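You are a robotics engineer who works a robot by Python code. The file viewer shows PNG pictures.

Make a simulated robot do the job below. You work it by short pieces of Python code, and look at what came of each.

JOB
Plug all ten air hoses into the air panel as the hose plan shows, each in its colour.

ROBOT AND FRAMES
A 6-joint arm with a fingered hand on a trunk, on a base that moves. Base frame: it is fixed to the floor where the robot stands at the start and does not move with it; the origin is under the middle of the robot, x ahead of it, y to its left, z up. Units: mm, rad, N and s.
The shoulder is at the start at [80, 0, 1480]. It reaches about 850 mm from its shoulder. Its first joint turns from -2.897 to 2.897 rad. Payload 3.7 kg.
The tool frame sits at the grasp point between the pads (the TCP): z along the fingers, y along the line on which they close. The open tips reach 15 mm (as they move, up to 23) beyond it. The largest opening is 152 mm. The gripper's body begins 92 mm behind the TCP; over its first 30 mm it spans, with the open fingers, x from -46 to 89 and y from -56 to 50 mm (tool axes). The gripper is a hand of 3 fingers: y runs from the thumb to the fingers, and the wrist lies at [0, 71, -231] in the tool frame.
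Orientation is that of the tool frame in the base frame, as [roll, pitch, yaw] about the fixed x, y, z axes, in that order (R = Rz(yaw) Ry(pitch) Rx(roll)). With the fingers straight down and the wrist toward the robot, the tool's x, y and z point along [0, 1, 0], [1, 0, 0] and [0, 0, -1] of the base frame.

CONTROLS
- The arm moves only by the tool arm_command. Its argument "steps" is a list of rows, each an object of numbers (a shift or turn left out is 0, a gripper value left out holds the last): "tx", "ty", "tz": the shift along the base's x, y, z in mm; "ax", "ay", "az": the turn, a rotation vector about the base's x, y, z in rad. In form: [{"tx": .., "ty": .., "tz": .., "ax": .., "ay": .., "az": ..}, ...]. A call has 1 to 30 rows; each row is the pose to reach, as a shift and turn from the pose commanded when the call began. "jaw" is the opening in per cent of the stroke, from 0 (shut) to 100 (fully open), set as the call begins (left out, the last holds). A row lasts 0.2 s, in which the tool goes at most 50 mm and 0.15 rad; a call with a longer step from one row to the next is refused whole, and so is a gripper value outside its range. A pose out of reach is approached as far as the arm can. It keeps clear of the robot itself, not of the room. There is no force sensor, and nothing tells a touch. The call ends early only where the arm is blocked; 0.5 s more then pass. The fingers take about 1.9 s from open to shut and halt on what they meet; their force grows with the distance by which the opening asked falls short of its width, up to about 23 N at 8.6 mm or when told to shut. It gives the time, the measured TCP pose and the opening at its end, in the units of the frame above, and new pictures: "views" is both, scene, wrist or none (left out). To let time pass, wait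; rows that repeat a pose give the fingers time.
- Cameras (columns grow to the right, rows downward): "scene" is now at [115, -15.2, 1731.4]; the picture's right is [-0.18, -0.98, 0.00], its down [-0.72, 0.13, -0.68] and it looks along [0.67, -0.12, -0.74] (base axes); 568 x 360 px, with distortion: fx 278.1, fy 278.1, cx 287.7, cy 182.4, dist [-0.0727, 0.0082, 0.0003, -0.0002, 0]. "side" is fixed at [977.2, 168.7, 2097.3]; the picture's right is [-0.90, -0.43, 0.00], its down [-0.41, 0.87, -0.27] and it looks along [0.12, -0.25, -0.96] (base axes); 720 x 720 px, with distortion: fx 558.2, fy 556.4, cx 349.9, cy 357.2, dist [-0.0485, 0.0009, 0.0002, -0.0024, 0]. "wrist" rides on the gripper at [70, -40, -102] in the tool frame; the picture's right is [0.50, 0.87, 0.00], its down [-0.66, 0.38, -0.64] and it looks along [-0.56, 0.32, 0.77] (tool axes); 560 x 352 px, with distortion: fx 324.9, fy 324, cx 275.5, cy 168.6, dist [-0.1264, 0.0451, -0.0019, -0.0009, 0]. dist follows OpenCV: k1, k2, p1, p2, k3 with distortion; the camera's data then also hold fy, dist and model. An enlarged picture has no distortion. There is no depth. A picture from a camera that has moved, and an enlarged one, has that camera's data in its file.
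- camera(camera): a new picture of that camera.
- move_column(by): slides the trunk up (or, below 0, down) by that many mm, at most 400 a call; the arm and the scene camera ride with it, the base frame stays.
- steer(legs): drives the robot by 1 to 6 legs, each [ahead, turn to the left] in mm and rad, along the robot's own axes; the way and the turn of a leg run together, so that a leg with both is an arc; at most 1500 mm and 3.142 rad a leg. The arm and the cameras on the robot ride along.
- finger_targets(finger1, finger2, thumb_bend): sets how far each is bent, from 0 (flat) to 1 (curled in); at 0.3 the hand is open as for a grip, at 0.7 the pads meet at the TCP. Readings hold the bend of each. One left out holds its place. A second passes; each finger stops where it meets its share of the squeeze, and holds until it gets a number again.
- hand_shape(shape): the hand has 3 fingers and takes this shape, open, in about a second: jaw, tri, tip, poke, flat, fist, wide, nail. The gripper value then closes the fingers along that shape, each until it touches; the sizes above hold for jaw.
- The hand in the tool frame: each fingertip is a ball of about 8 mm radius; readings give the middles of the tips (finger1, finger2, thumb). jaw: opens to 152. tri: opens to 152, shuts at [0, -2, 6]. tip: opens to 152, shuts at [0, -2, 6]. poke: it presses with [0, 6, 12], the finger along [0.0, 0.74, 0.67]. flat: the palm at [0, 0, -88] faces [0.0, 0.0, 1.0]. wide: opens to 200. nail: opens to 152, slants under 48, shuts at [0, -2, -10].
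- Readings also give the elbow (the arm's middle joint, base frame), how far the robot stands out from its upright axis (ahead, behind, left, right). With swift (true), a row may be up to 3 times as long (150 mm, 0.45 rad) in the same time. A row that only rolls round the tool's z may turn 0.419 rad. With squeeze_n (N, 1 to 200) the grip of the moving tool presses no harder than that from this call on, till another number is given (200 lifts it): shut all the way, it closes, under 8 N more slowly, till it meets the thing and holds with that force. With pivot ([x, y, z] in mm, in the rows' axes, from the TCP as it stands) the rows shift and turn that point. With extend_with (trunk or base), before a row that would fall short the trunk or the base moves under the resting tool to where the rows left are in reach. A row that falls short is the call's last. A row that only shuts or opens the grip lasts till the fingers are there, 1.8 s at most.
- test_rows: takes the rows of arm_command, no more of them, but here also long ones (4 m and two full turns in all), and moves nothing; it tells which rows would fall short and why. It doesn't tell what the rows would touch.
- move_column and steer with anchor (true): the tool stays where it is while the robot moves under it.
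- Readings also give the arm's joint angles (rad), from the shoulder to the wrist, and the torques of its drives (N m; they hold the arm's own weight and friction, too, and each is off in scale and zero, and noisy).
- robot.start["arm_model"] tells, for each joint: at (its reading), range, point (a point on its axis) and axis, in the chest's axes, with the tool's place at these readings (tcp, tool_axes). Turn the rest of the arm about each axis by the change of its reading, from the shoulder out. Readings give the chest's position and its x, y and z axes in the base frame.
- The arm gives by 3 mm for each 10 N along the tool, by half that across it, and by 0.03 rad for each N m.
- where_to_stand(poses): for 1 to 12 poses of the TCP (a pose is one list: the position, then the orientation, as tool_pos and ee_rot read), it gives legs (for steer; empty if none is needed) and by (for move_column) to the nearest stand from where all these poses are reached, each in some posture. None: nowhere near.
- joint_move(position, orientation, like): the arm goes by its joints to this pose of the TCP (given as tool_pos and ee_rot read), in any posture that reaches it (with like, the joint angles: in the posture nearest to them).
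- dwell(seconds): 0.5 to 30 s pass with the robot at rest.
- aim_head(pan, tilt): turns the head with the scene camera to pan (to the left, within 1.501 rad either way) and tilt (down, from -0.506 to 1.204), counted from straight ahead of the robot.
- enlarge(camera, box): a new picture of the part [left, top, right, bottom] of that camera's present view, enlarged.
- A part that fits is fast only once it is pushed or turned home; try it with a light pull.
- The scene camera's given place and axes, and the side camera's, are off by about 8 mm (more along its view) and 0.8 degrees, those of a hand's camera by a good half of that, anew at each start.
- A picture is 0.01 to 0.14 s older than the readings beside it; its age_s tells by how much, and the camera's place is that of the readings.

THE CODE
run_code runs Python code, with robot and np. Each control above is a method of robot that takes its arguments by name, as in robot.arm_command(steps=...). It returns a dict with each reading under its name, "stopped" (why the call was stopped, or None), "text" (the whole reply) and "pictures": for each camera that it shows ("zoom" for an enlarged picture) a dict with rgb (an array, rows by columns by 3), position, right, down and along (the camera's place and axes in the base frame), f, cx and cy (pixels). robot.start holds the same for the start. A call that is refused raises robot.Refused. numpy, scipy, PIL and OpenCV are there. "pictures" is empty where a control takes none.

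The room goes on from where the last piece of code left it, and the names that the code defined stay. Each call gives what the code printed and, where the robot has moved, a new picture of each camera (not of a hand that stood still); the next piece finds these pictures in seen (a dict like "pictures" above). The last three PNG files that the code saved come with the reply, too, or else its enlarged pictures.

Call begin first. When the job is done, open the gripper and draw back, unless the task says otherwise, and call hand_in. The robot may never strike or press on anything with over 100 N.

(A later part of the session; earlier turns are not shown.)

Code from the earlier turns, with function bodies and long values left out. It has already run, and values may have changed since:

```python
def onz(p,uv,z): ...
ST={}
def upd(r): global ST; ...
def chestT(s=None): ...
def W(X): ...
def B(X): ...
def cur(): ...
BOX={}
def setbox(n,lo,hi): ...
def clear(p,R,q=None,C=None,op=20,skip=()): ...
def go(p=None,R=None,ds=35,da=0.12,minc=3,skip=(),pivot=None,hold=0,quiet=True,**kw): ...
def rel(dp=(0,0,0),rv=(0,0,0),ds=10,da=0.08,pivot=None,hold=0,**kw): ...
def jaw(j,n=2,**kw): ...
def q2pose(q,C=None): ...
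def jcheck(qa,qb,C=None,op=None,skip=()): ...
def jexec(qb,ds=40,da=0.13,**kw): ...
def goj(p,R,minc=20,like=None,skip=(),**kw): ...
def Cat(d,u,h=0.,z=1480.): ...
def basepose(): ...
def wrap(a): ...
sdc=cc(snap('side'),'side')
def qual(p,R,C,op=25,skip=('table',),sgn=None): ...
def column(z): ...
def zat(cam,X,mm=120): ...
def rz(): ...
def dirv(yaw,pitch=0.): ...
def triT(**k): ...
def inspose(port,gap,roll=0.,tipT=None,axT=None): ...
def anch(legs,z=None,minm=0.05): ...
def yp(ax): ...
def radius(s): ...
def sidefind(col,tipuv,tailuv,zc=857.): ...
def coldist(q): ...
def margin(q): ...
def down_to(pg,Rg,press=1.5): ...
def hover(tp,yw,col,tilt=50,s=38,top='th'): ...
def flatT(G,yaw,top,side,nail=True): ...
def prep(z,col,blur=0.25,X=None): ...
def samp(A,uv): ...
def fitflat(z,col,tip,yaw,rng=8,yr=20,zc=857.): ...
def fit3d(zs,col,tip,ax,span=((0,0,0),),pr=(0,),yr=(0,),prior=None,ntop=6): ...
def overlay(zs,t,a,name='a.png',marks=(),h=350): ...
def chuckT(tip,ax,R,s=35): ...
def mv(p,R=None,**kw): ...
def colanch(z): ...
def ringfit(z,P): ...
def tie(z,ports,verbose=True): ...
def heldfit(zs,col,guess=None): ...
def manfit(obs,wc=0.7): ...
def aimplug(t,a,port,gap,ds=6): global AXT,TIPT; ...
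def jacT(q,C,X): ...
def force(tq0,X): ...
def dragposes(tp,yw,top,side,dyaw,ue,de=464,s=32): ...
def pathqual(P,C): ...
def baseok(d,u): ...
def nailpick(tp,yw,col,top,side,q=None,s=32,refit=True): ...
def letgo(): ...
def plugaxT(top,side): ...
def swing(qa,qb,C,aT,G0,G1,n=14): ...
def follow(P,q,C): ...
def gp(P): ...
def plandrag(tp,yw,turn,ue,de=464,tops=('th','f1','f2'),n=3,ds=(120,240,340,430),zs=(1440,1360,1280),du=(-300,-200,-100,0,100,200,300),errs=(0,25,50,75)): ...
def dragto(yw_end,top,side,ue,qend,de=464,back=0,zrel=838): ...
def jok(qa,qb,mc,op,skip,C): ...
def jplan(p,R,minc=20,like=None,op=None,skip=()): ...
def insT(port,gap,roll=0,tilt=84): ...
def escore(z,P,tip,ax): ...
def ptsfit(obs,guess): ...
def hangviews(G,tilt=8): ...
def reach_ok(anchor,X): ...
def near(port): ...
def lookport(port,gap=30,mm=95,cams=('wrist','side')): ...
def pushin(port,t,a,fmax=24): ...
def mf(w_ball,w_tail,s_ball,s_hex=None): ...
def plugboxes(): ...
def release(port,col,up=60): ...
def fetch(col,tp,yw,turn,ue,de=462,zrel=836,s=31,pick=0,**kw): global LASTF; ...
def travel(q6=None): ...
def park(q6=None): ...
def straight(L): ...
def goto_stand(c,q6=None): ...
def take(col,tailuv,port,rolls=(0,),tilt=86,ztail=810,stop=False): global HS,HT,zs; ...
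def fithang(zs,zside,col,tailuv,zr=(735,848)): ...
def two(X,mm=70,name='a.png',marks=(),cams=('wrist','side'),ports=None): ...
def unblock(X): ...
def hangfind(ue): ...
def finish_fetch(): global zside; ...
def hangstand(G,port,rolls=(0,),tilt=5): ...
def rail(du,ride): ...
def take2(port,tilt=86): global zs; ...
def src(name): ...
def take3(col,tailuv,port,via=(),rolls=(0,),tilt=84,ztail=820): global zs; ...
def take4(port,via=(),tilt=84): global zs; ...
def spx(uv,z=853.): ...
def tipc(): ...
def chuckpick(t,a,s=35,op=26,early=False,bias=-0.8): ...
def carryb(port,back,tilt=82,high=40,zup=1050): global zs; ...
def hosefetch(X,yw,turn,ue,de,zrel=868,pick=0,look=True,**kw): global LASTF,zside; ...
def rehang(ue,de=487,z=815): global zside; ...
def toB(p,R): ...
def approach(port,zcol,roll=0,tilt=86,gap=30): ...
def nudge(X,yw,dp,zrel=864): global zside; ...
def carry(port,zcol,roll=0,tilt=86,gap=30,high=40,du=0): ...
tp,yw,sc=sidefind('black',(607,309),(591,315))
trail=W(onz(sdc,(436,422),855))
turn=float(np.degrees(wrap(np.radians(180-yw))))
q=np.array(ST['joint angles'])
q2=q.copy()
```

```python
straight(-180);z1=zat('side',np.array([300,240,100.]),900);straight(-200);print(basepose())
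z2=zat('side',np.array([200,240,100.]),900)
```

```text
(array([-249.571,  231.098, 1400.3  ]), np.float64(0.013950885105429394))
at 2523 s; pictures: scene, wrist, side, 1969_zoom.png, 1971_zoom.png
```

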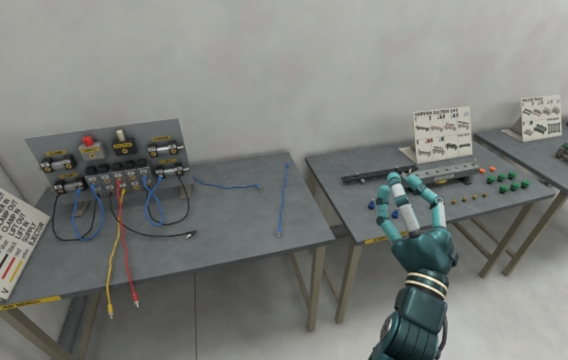

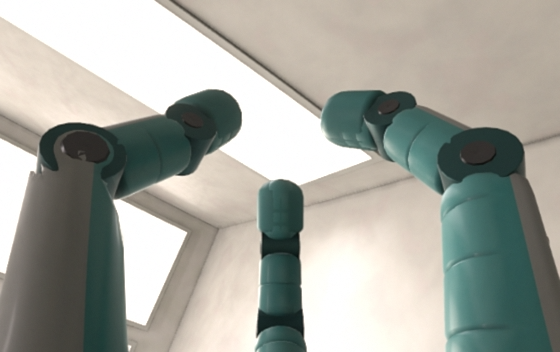

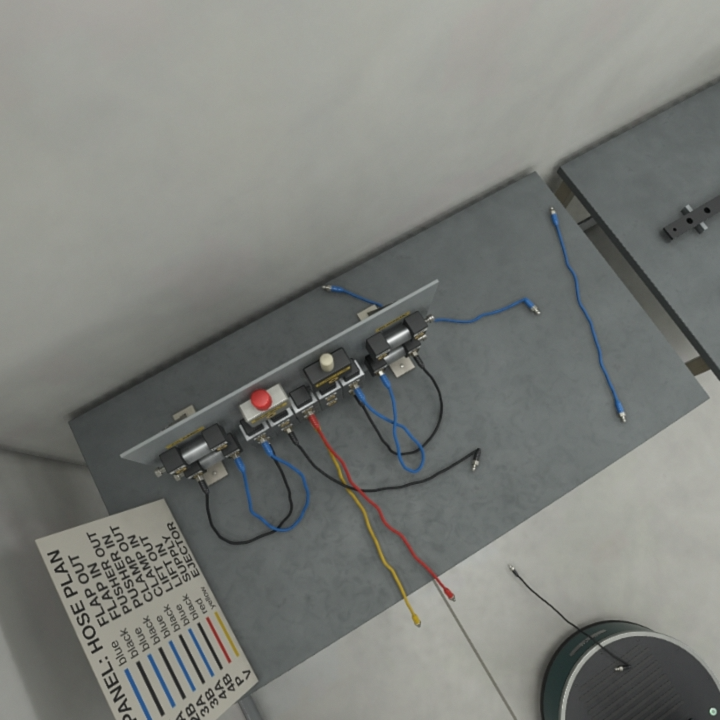

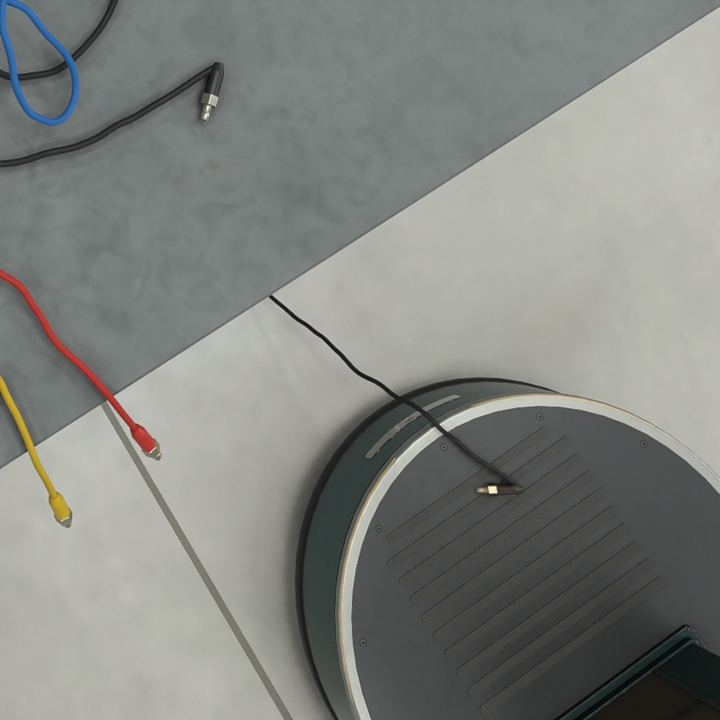

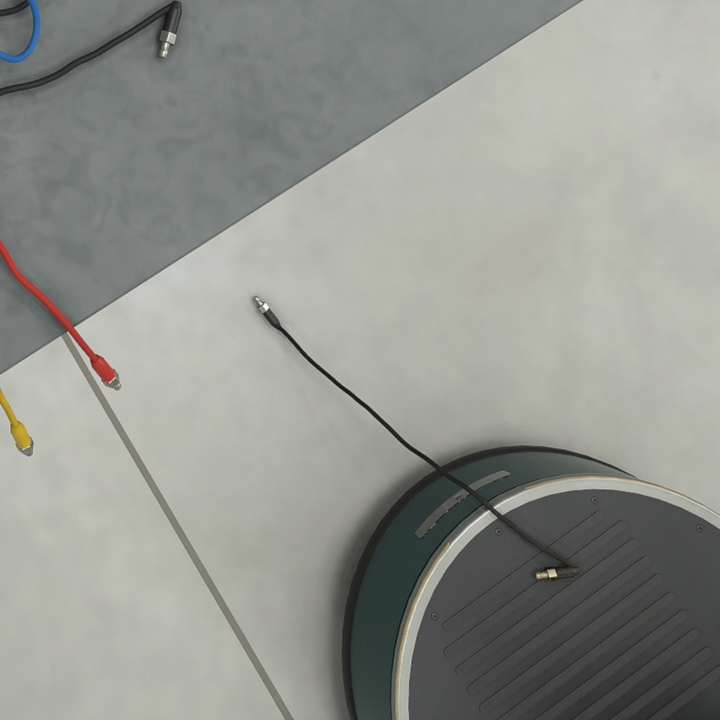

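```python
straight(90)
t0=W(onz(z2,(254,296),7));t1=W(onz(z2,(279,327),7));print(t0,t1)
zs_=zat('side',(t0+t1)/2,400);zs2=zat('side',(t0+t1)/2,200)
yw0=np.degrees(np.arctan2(*(t0-t1)[[1,0]]))
tp,yw,sc=fitflat(zs2,'black',t0,yw0,rng=16,yr=25,zc=7.);print(tp,yw,sc,basepose())
def floorplan(tp,yw,xs=(0,)):
    G=tp-dirv(yw)*31;G[2]=8.8;b,h=basepose();out=[]
    for x in xs:
        d,u=b[0]+x*np.cos(h),b[1]+x*np.sin(h)
        for top in ('th','f1','f2'):
            for side in (1,-1):
                P0_=flatT(G,yw,top,side)
                for z in (690,706,725):
                    C=Cat(d,u,np.degrees(h),z);m,q=qual(P0_[0]-[0,0,4],P0_[1],C)
                    if m<0.03:continue
                    m2,_=follow([(P0_[0]+[0,0,k],P0_[1]) for k in (40,80,130)],q,C)
                    out.append((round(min(m,m2),2),x,round(np.hypot(G[0]-d,G[1]-u)),top,side,z,np.round(q,2)))
    out.sort(key=lambda o:-o[0])
    for o in out[:10]:print(o)
    return out
fo=floorplan(tp,yw,(0,30,60))
```

```text
[299.642 291.547   7.   ] [248.542 284.666   7.   ]
[298.205 297.132   7.   ] 8.50565174032091 0.95 (array([-156.167,  233.368, 1399.6  ]), np.float64(0.014173200581359631))
(0.3, 0, 428, 'f1', -1, 690, array([-0.05,  0.06,  0.  ,  1.14,  0.61, -0.7 ,  2.16]))
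(0.3, 0, 428, 'f1', -1, 706, array([-0.05,  0.1 ,  0.  ,  1.03,  0.67, -0.63,  2.08]))
(0.3, 0, 428, 'f2', 1, 690, array([-0.27,  0.07,  0.  ,  1.14, -0.63, -0.72, -2.11]))
(0.3, 0, 428, 'f2', 1, 706, array([-0.27,  0.1 ,  0.  ,  1.02, -0.69, -0.66, -2.03]))
(0.3, 30, 398, 'f1', -1, 690, array([-0.05, -0.03,  0.  ,  1.25,  0.6 , -0.71,  2.18]))
(0.3, 30, 398, 'f1', -1, 706, array([-0.05, -0.  ,  0.  ,  1.15,  0.65, -0.65,  2.11]))
(0.3, 30, 398, 'f1', -1, 725, array([-0.05,  0.04,  0.  ,  1.01,  0.74, -0.58,  2.01]))
(0.3, 30, 398, 'f2', 1, 690, array([-0.3 , -0.02,  0.  ,  1.24, -0.64, -0.75, -2.09]))
(0.3, 30, 398, 'f2', 1, 706, array([-0.3 ,  0.01,  0.  ,  1.14, -0.69, -0.69, -2.02]))
(0.3, 30, 398, 'f2', 1, 725, array([-0.3 ,  0.05,  0.  ,  1.  , -0.77, -0.62, -1.91]))
at 2524 s; pictures: scene, wrist, side, 1974_zoom.png, 1975_zoom.png
```

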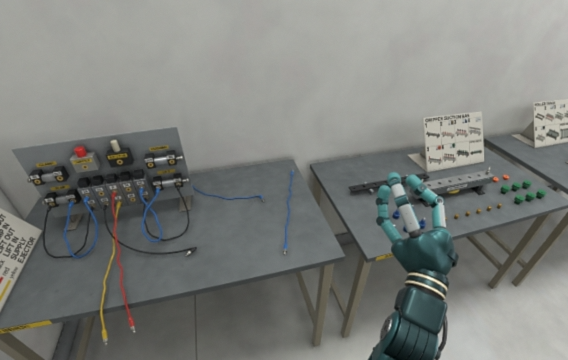

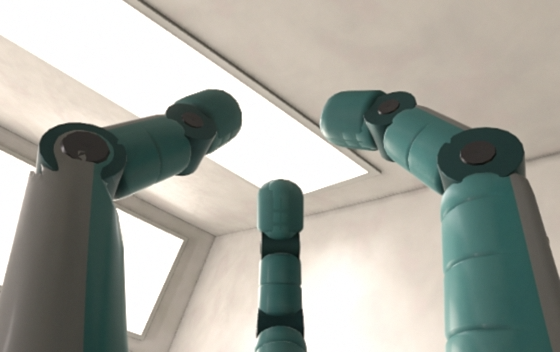

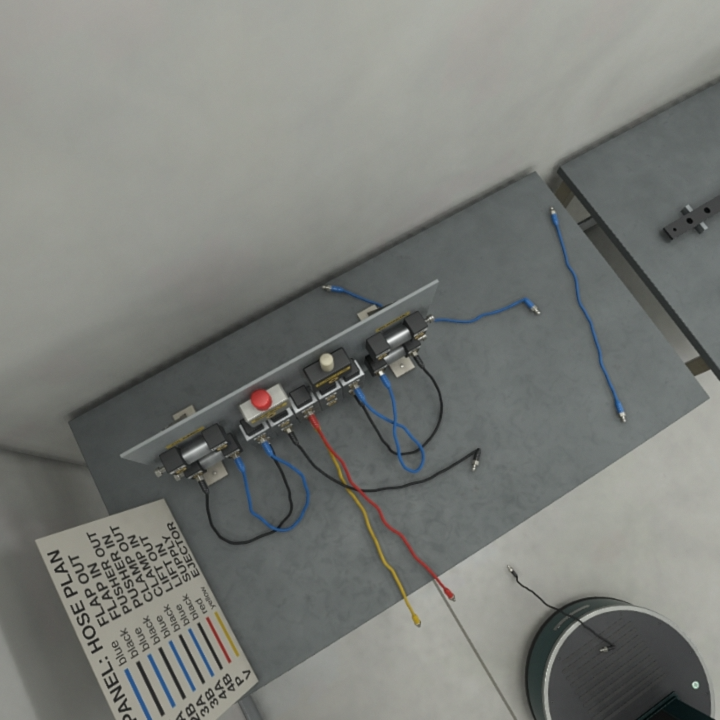

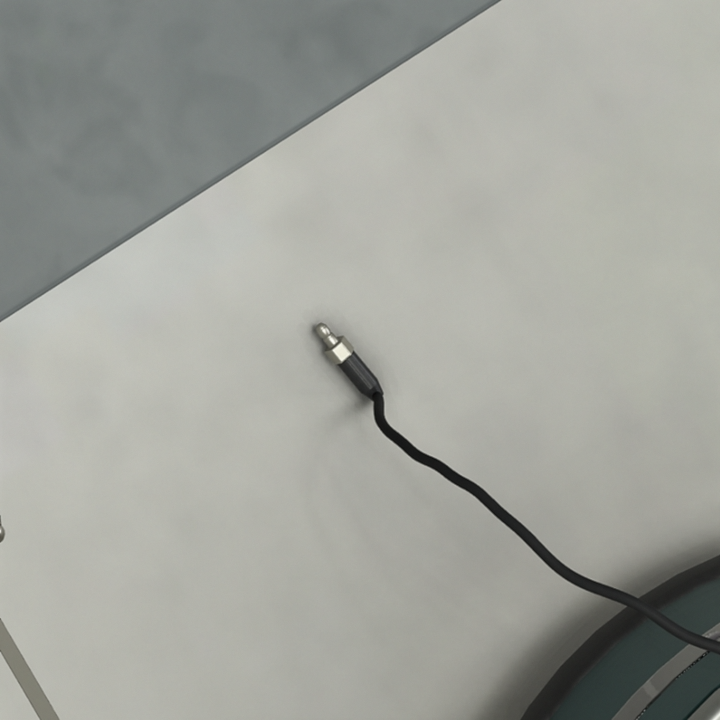

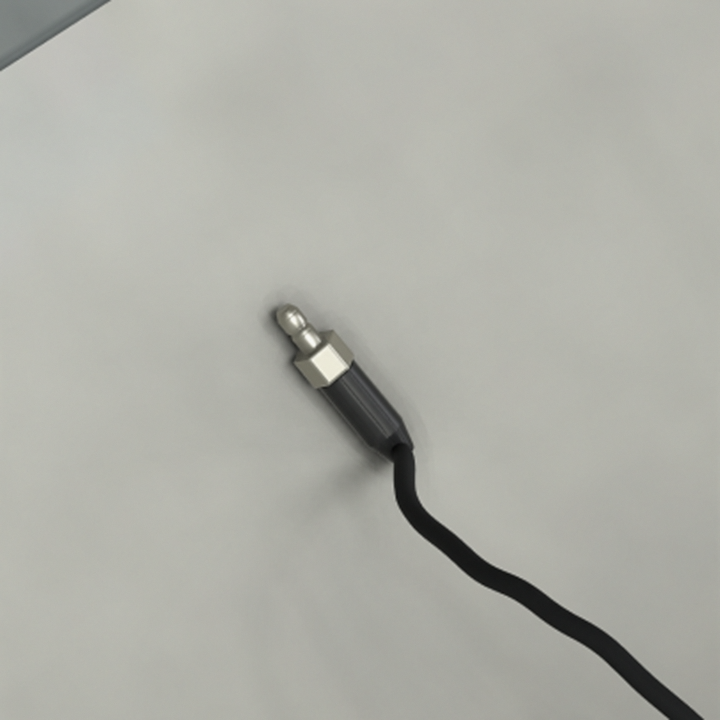

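```python
upd(robot.hand_shape(shape='nail'));jaw(22,n=2,squeeze_n=200)
top,side='f2',1;G=tp-dirv(yw)*30;G[2]=8.8
b,h=basepose();pg,Rg=flatT(G,yw,top,side);C=Cat(b[0],b[1],np.degrees(h),706);m,qf=qual(pg+[25,0,110],Rg,C);print(m,qf)
goj(*q2pose(qf),like=qf)
setbox('floor',np.array([-3000,-3000,-200.]),np.array([3000,3000,0.]))
for z in (1050,760,706):
    C2=Cat(*basepose()[0][:2],np.degrees(basepose()[1]),z);q=np.array(ST['joint angles']);c=clear(*q2pose(q,C2),q,C2,33);print(z,c)
    if c[0]<60:break
    column(z)
del BOX['floor']
dp=B(pg-[0,0,4])-np.array(ST['tool_pos'])
print(robot.test_rows(steps=[dict(tx=dp[0]*k,ty=dp[1]*k,tz=dp[2]*k) for k in (0.3,0.6,0.8,1)])['text'])
zw=zat('wrist',G,160);print(fitflat(zw,'black',tp,yw,rng=10,yr=20,zc=7.))
```

```text
0.45 [-0.242  0.065  0.     1.532 -0.453 -1.048 -2.393]
1050 (282.1, 'table', 38)
760 (147.3, 'floor', 0)
706 (93.4, 'floor', 18)
would fall short: row 4 (row 4: the arm would meet the robot's body; short by 26.0 mm and 0.0 rad; the last pose is in reach with the trunk moved by 50.0 mm; with extend_with the robot looks for a place from which the rows are in reach)
fingertips at the last pose, as now bent (base frame): [[359.0, 88.0, 6.0], [395.0, 112.0, 6.0], [398.0, 70.0, 6.0]]
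(array([302.05 , 296.458,   7.   ]), 10.270067564756527, 0.74)
at 2544 s; pictures: scene, wrist, side, 1986_zoom.png
```

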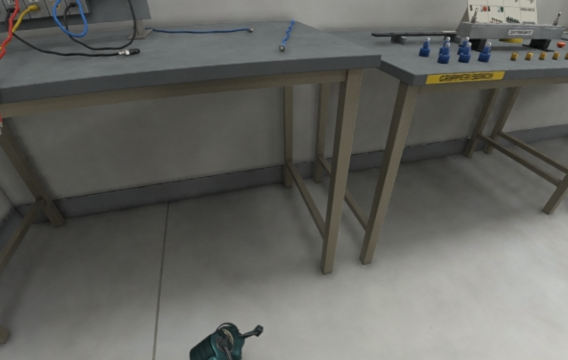

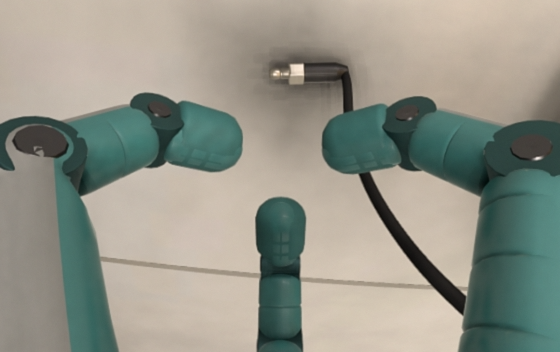

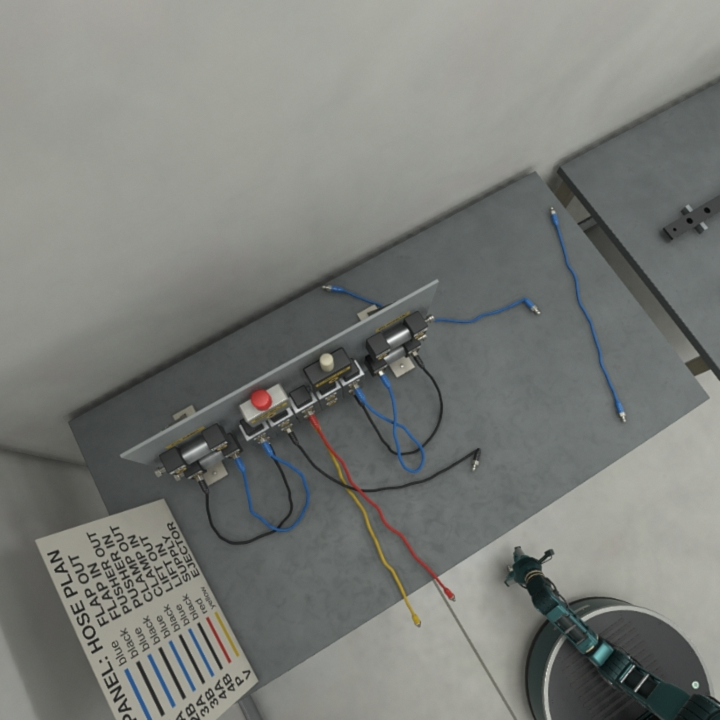

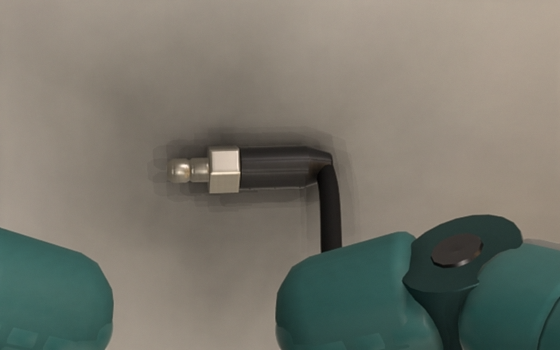

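```python
tp,yw=np.array([301.,296.6,7]),9.5;G=tp-dirv(yw)*29;G[2]=8.8;pg,Rg=flatT(G,yw,top,side)
for z in (728,745):
    column(z);dp=B(pg-[0,0,4])-np.array(ST['tool_pos'])
    tr=robot.test_rows(steps=[dict(tx=dp[0]*k,ty=dp[1]*k,tz=dp[2]*k) for k in (0.3,0.6,0.8,1)])['text'];print(z,tr[:150],qual(pg-[0,0,4],Rg,chestT()))
    if 'would fall short' not in tr:
        print(nailpick(tp,yw,'black',top,side,np.array(ST['joint angles']),s=29));break
```

```text
728 every row is in reach
fingertips at the last pose, as now bent (base frame): [[362.0, 85.0, 4.0], [398.0, 109.0, 4.0], [401.0, 67.0, 4.0]] (np.float64(0.2076973430054952), array([-0.253,  0.191,  0.   ,  0.796, -0.819, -0.541, -1.895]))
wrist fit [ 2.8 -5.4  0. ] -4.4 0.6
tips [8.8 7.3 8.5] [[14.7, -11.4], [17.7, -11.0], [15.8, -10.8]]
True
at 2554 s; pictures: scene, wrist, side, a.png
```

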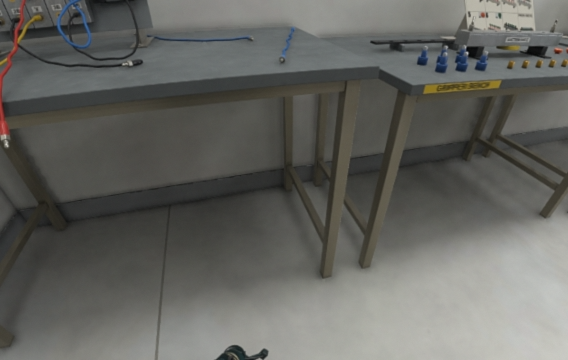

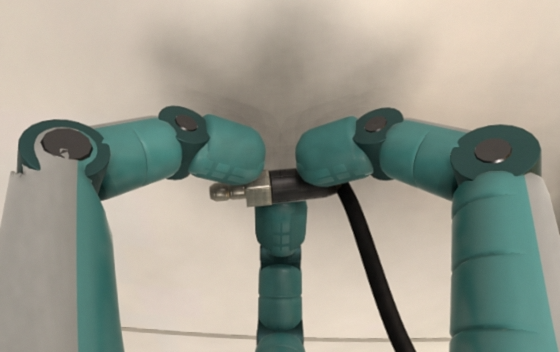

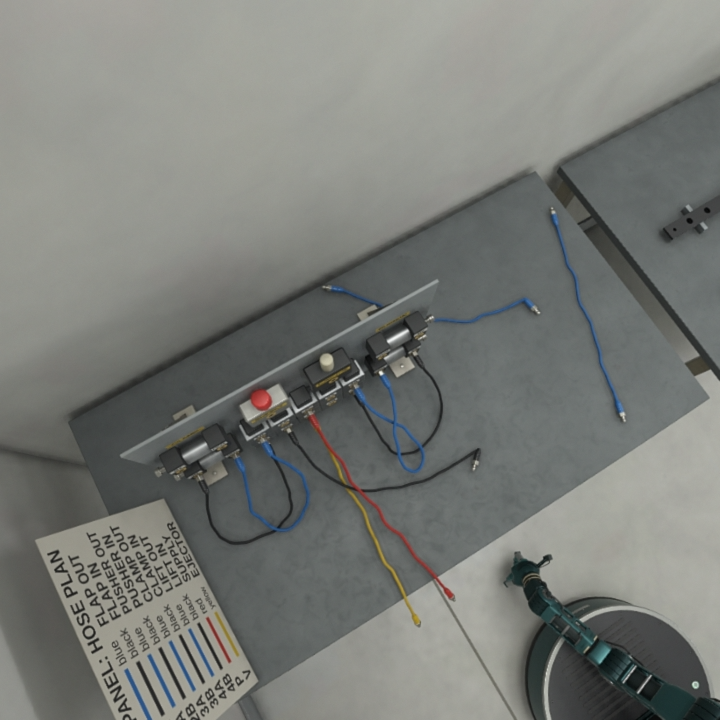

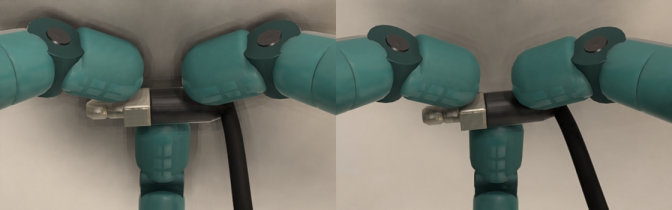

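```python
rel([0,0,90],ds=10);jaw(0,n=1,squeeze_n=10);column(1090);column(1440);print(rz(),cur()[0])
b,h=basepose();Gc=np.array([b[0]+500*np.cos(h),b[1]+500*np.sin(h)+5,935.])
go(*flatT(Gc,5,top,side),ds=12,da=0.07);print(rz(),ST['joint angles'])
q=np.array(ST['joint angles'])
for x in (400,500,606):
    C2=Cat(b[0]+x*np.cos(h),b[1]+x*np.sin(h),np.degrees(h),b[2]);print(x,q2pose(q,C2)[0],clear(*q2pose(q,C2),q,C2,20,skip=('table',)))
straight(270);print(rz());straight(230);print(rz(),basepose(),cur()[0])
```

```text
[[14.1, -10.4], [17.7, -11.0], [15.8, -10.8]] [276.324 283.928 839.   ]
[[14.1, -10.4], [17.7, -11.0], [15.8, -10.8]] [-0.089, 0.187, 0.0, 1.698, -0.356, -1.283, -2.604]
400 [739.111 245.326 927.088] (185.3, 'pl_LIFT_IN', 27)
500 [839.101 246.735 927.088] (116.7, 'parts', 27)
606 [945.09  248.228 927.088] (65.9, 'parts', 38)
[[14.1, -10.4], [17.7, -11.0], [15.8, -10.8]]
[[14.1, -10.4], [17.7, -11.0], [15.8, -10.8]] (array([ 345.957,  239.63 , 1438.9  ]), np.float64(0.010622406695242318)) [844.813 244.3   925.1  ]
at 2577 s; pictures: scene, wrist, side
```

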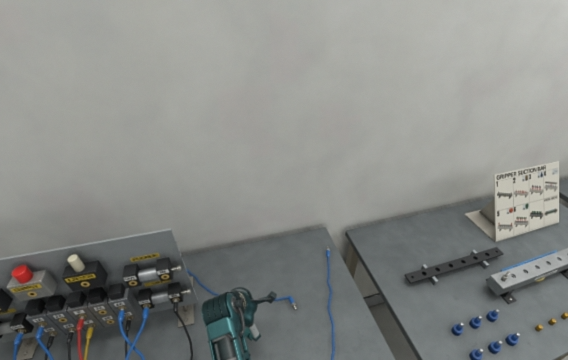

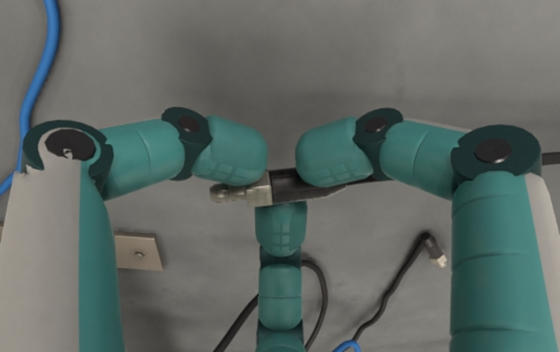

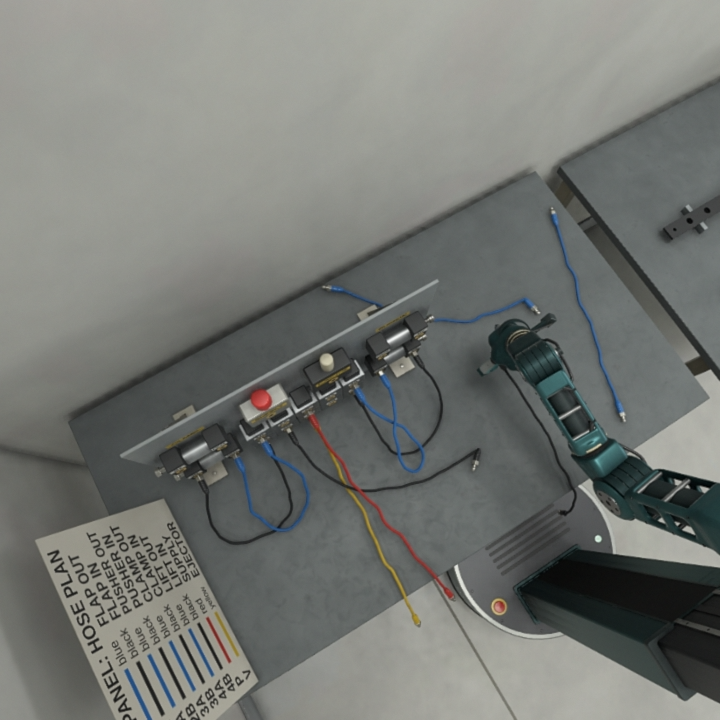

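```python
rel([0,0,-35],ds=10);straight(100);p,R=cur();go([p[0],p[1],858],R,ds=8,skip=('table',));print(cur()[0],rz())
z=zat('side',np.array([490,240,820.]),200)
```

```text
[945.096 246.372 856.   ] [[14.1, -10.4], [17.7, -11.0], [15.8, -10.8]]
at 2584 s; pictures: scene, wrist, side, 2019_zoom.png
```

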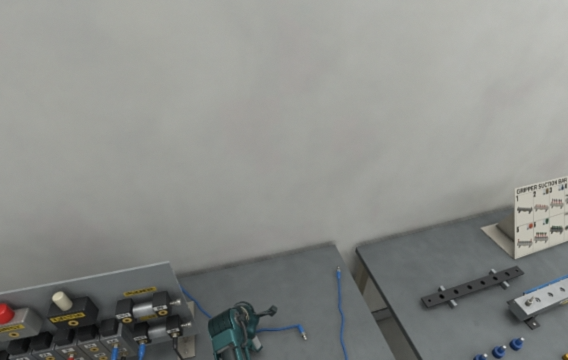

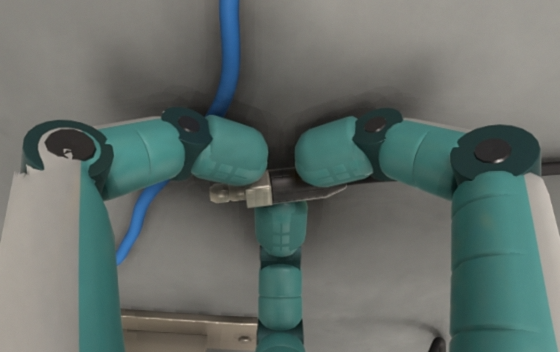

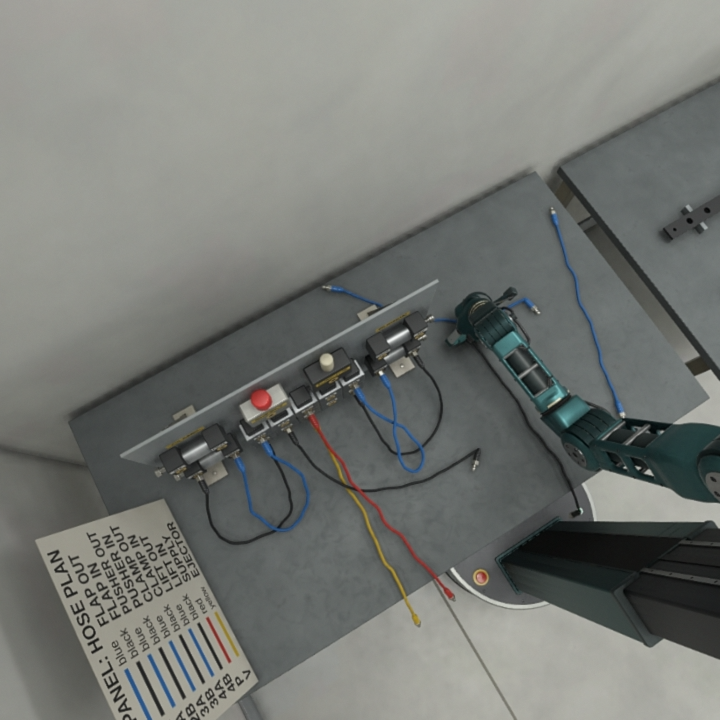

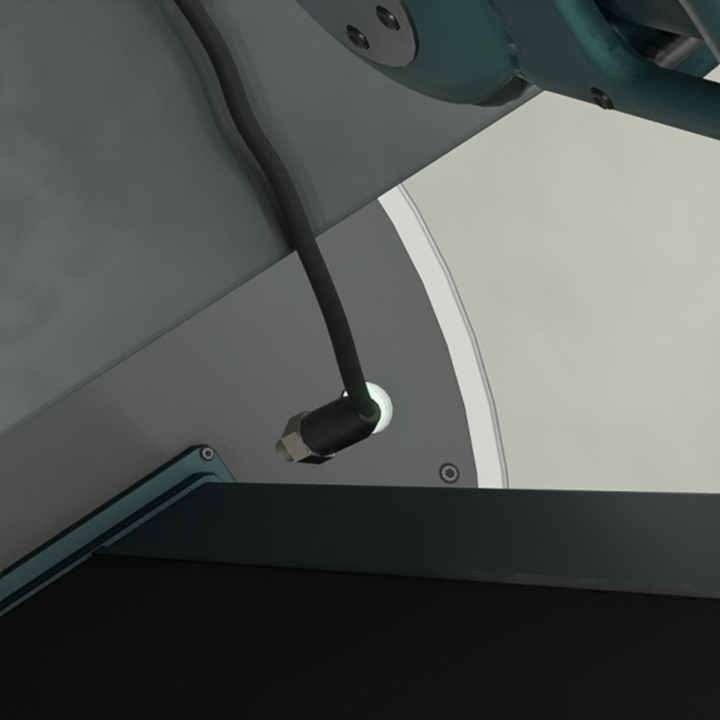

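```python
rel([0,0,-3],ds=5);letgo();upd(robot.hand_shape(shape='jaw'));jaw(24,n=2);park(-1.5);straight(-310);zside=hangfind(245)
```

```text
at 2601 s; pictures: scene, wrist, side, c.png
```

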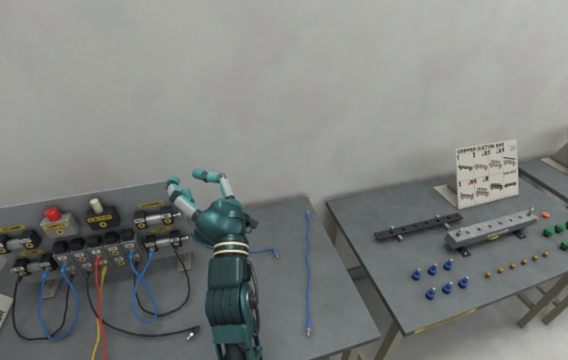

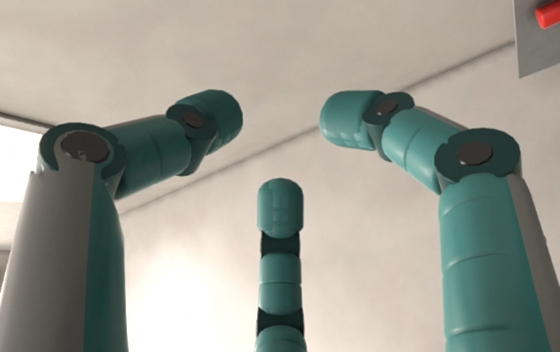

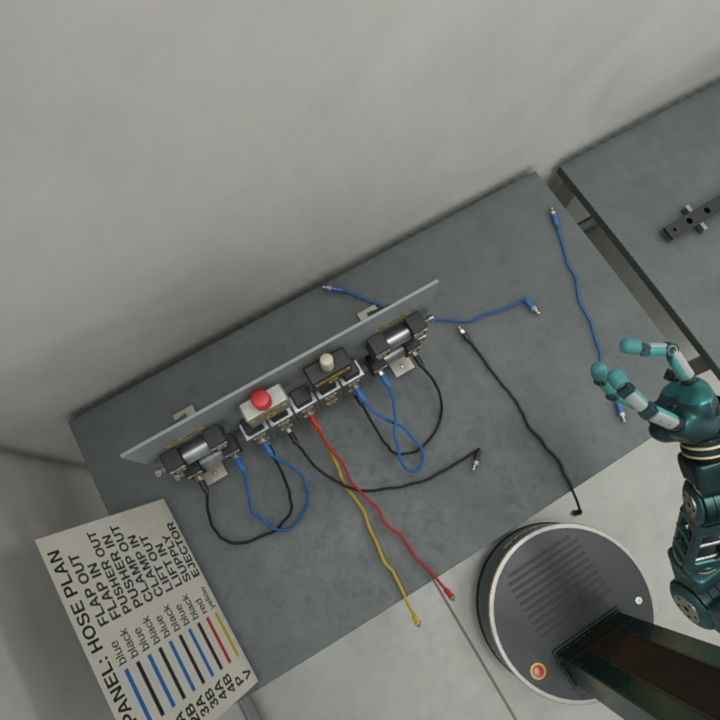

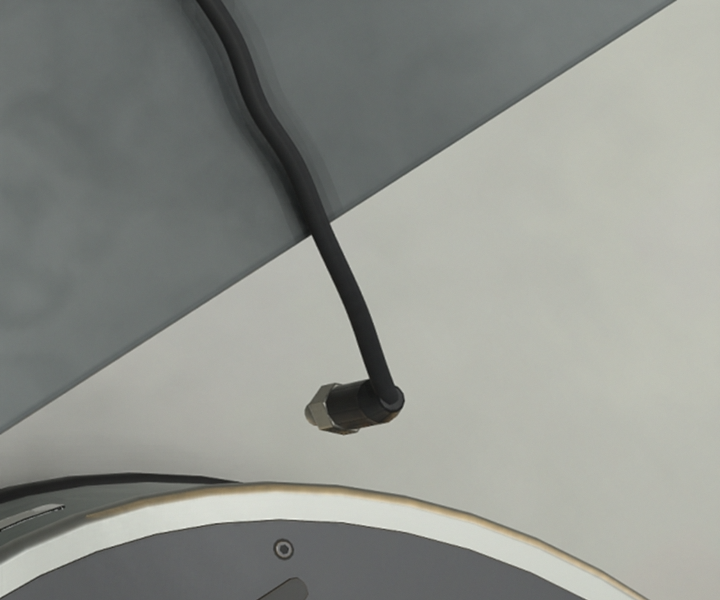

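```python
APPOFF=np.array([0,0,35.]);PULL=300
take3('black',(391,400),'3B',tilt=80,ztail=822)
```

```text
(0.31, 0.38, (130, 395, 0, 1440), 1240, 0, 0)
base [ 130.  397. 1438.] 1.1
hang tip [473.8 251.2 770.1] dir [104.1 -80.5] [0.55 0.47 0.73]
check the fit
tilt 2 misalign 0
 grip [[11.2, 5.9], [11.2, 6.0], [10.2, 5.4]] [-0.   0.7] 10.9
[[12.3, 4.7], [11.2, 6.0], [10.2, 5.4]] 8.9
[[12.3, 4.7], [11.2, 6.0], [10.2, 5.4]] [-0.307  0.548  0.     1.403  0.391 -0.916  0.862]
wrist [('3B', np.float64(1.0)), ('3A', np.float64(0.54))] [-0.7 -0.8 -1.2]
side [('3B', np.float64(0.84)), ('3A', np.float64(0.67))] [-0.3  0.5 -0.1]
at 2656 s; pictures: scene, wrist, side, c.png, b.png, a.png
```

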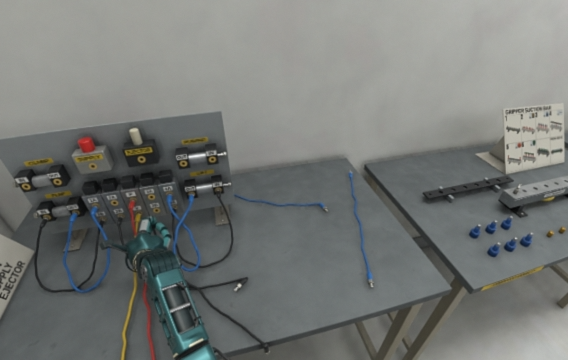

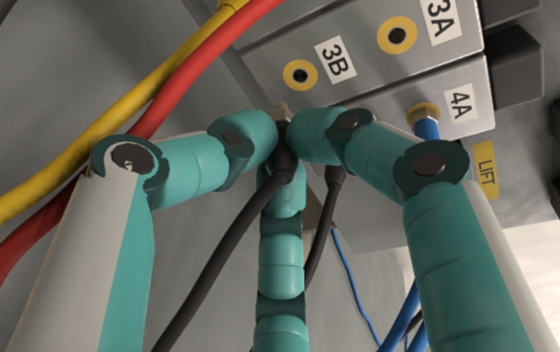

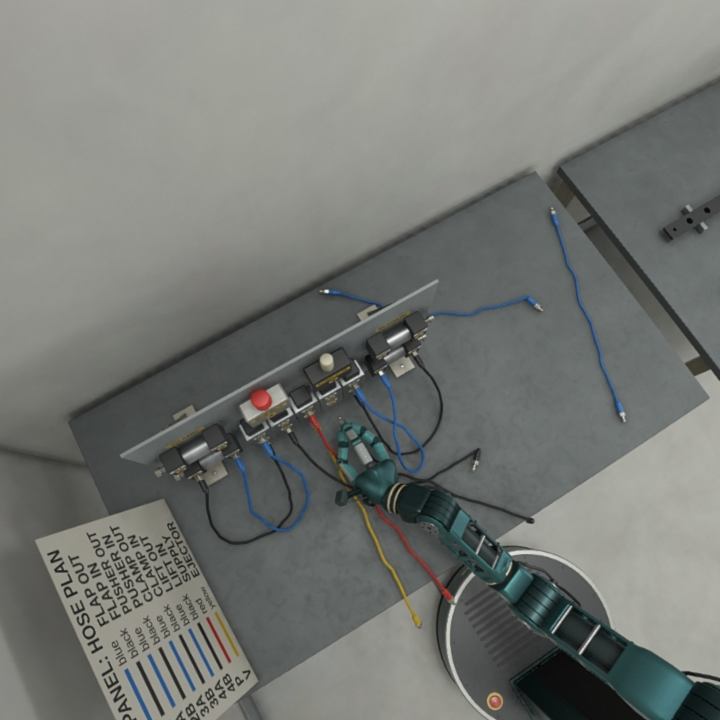

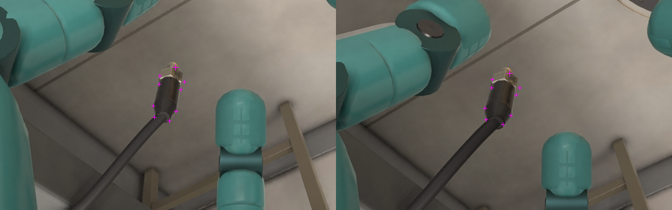

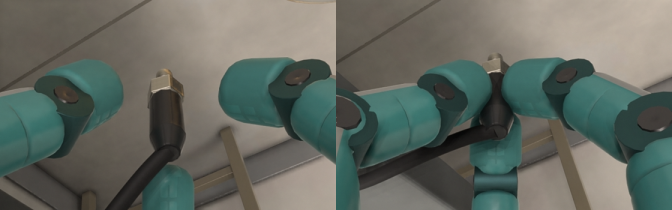

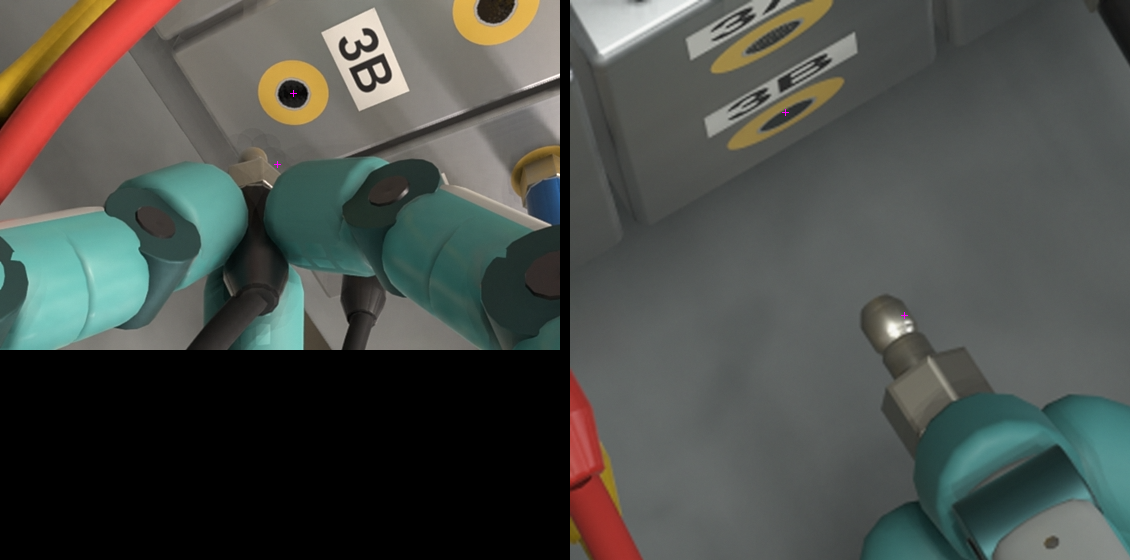

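```python
t,a=mf((253,161),(258,298),(888,321),(921,375)); ok=pushin('3B',t,a)
print(ok,rz())
if ok:
    release('3B','black'); park(0); unblock(np.array([600,30,857.]))
```

```text
tip [914.8 609.1 948.7] dir [ 2.6 -9.7] s 37.6 off [ 0.1 -1.1  0.3] rel tool 2.6 res [ 0.   0.1 -0.4 -0.3  0.  -0.   0.4  0.2]
push [(-1.6, 3), (1.8, 2), (2.7, 6), (4.2, 8), (6.1, 7), (7.1, 13), (10.0, 15), (10.5, 16), (12.4, 17), (14.4, 23), (14.7, 22), (15.2, 31)] lat [2.3 0.2] [ 5.1 -0.9]
pull [(13.3, 4), (12.9, -1), (14.0, -2), (12.7, -7), (11.2, -18)]
True [[12.3, 4.7], [11.8, 6.3], [10.2, 5.4]]
at 2692 s; pictures: scene, wrist, side, c.png
```

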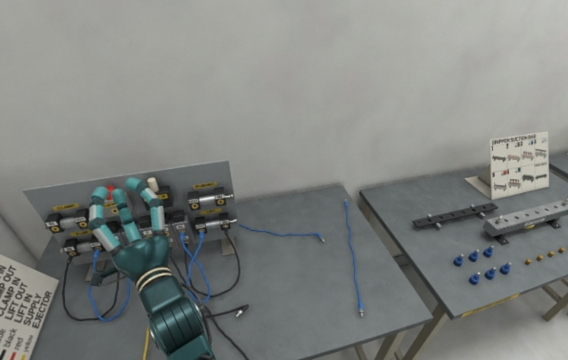

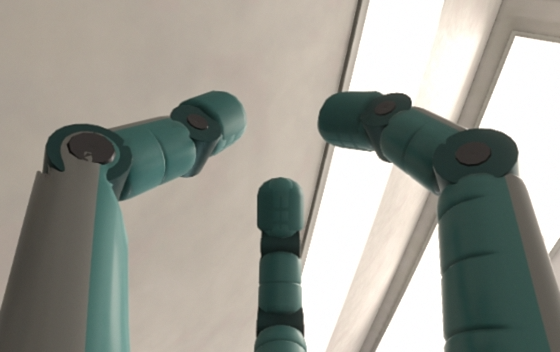

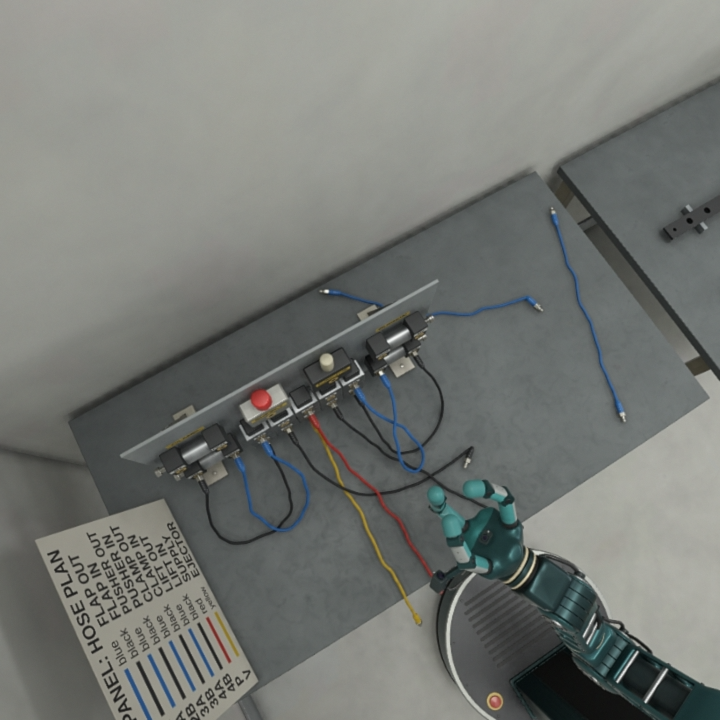

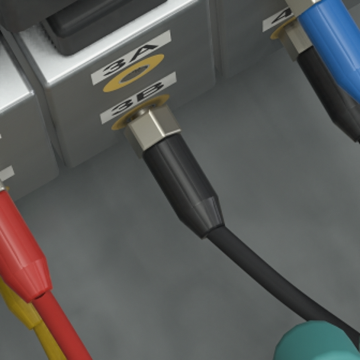

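```python
tp,yw,sc=sidefind('blue',(624,423),(618,403));print(tp,yw,sc,W(onz(sdc,(557,225),855)))
turn=float(np.degrees(wrap(np.radians(180-yw))))
if sc>0.6: fetch('blue',tp,yw,turn,50,de=466,ds=(120,150),errs=(0,15))
```

```text
[589.919  55.063 857.   ] 163.3725176515086 0.89 [1070.41  -107.669  855.   ]
(0.27, 'th', 1, 17, (132, 398, 1, 1280), 0)
(0.3, 'th', 1, 17, (150, 253, 0, 1440), 0)
(0.3, 'th', 1, 17, (150, 253, 0, 1440), 20)
wrist fit [ 0.1 -0.5  0. ] -1.7 0.8
tips [858.2 858.8 858.7] [[13.6, -10.7], [12.1, -10.9], [18.2, -9.5]]
at edge [[13.8, -10.0], [12.1, -10.9], [17.2, -12.2]]
at 2733 s; pictures: scene, wrist, side, a.png, c.png
```

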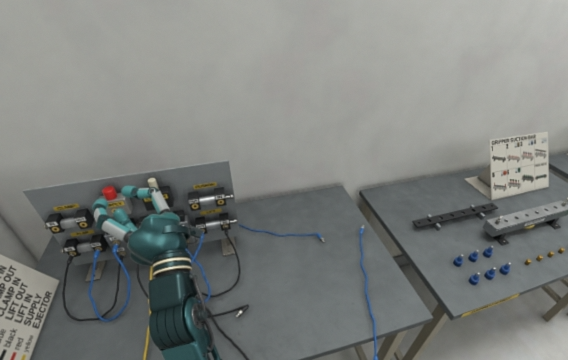

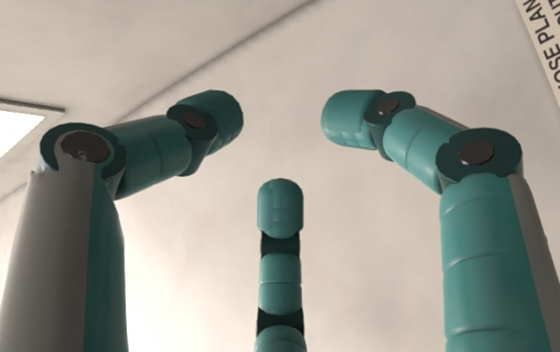

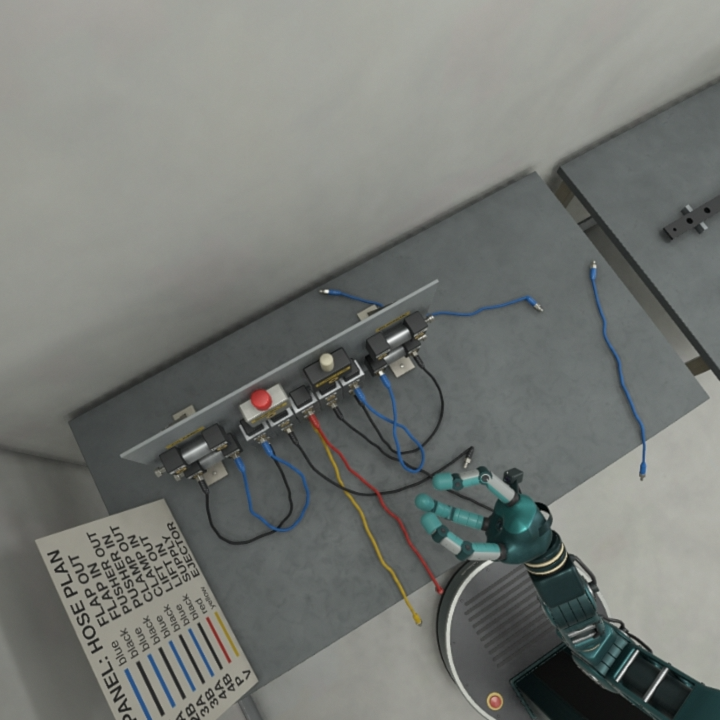

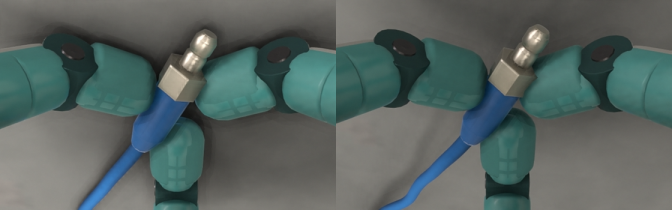

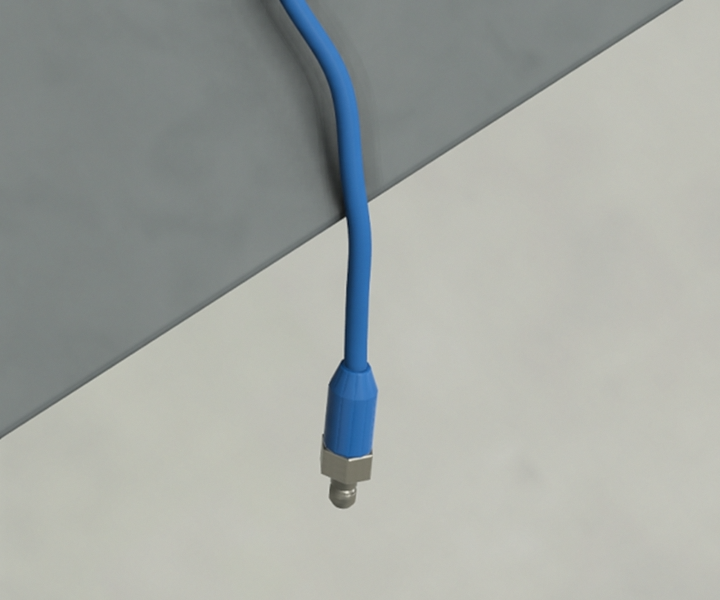

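```python
APPOFF=np.array([0,0,25.]);PULL=0
take3('blue',(357,367),'3A',tilt=82,ztail=820)
```

```text
(0.4, 0.45, (130, 155, 0, 1440), 1240, 0, 452)
base [ 140.  156. 1439.] 3.9
hang tip [453.   67.6 787.3] dir [160.8 -40.9] [0.75 0.71 0.86]
check the fit
tilt 12 misalign 36
 grip [[4.3, 6.0], [11.6, 7.9], [10.5, 7.1]] [-4.7 -2.1] 9.5
 grip [[6.3, 6.1], [6.2, 6.2], [5.4, 7.0]] [0.1 0.6] 6.0
MISSED
at 2769 s; pictures: scene, wrist, side, c.png
```

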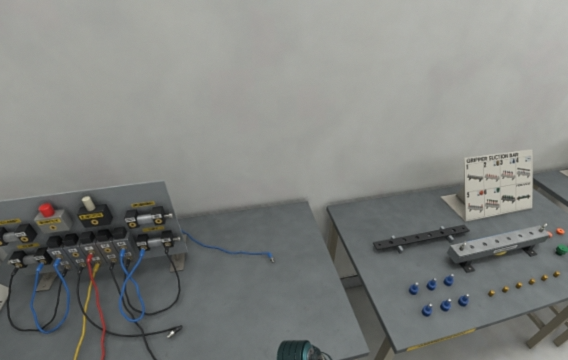

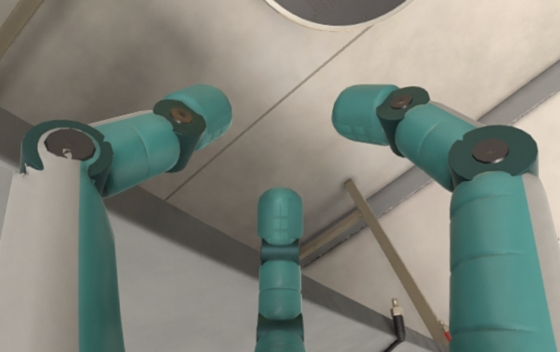

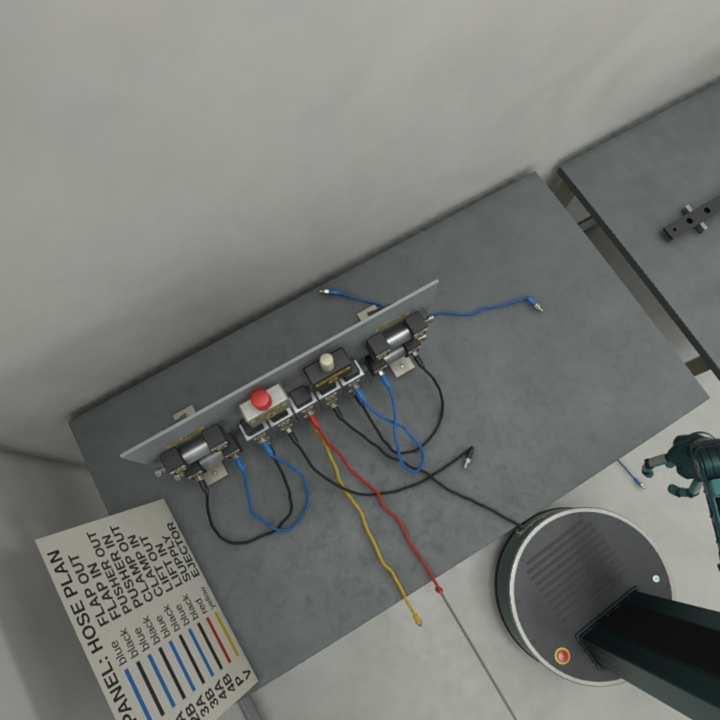

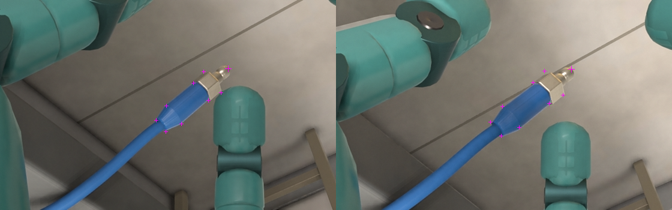

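```python
rel([-10,0,60],ds=15);park(-1.5);straight(-300);X=W(onz(sdc,(636,480),5));print(X,basepose());unblock(X)
z2=zat('side',X,500)
r=upd(robot.aim_head(pan=-0.25,tilt=0.9));zh=robot.enlarge(camera='scene',box=[170,110,400,255]);upd(robot.aim_head(pan=-0.269,tilt=0.641))
```

```text
[ 297.777 -286.529    5.   ] (array([-166.53 ,  136.176, 1437.6  ]), np.float64(0.06724398278407037))
at 2781 s; pictures: scene, wrist, side, 2159_zoom.png, 2161_zoom.png
```

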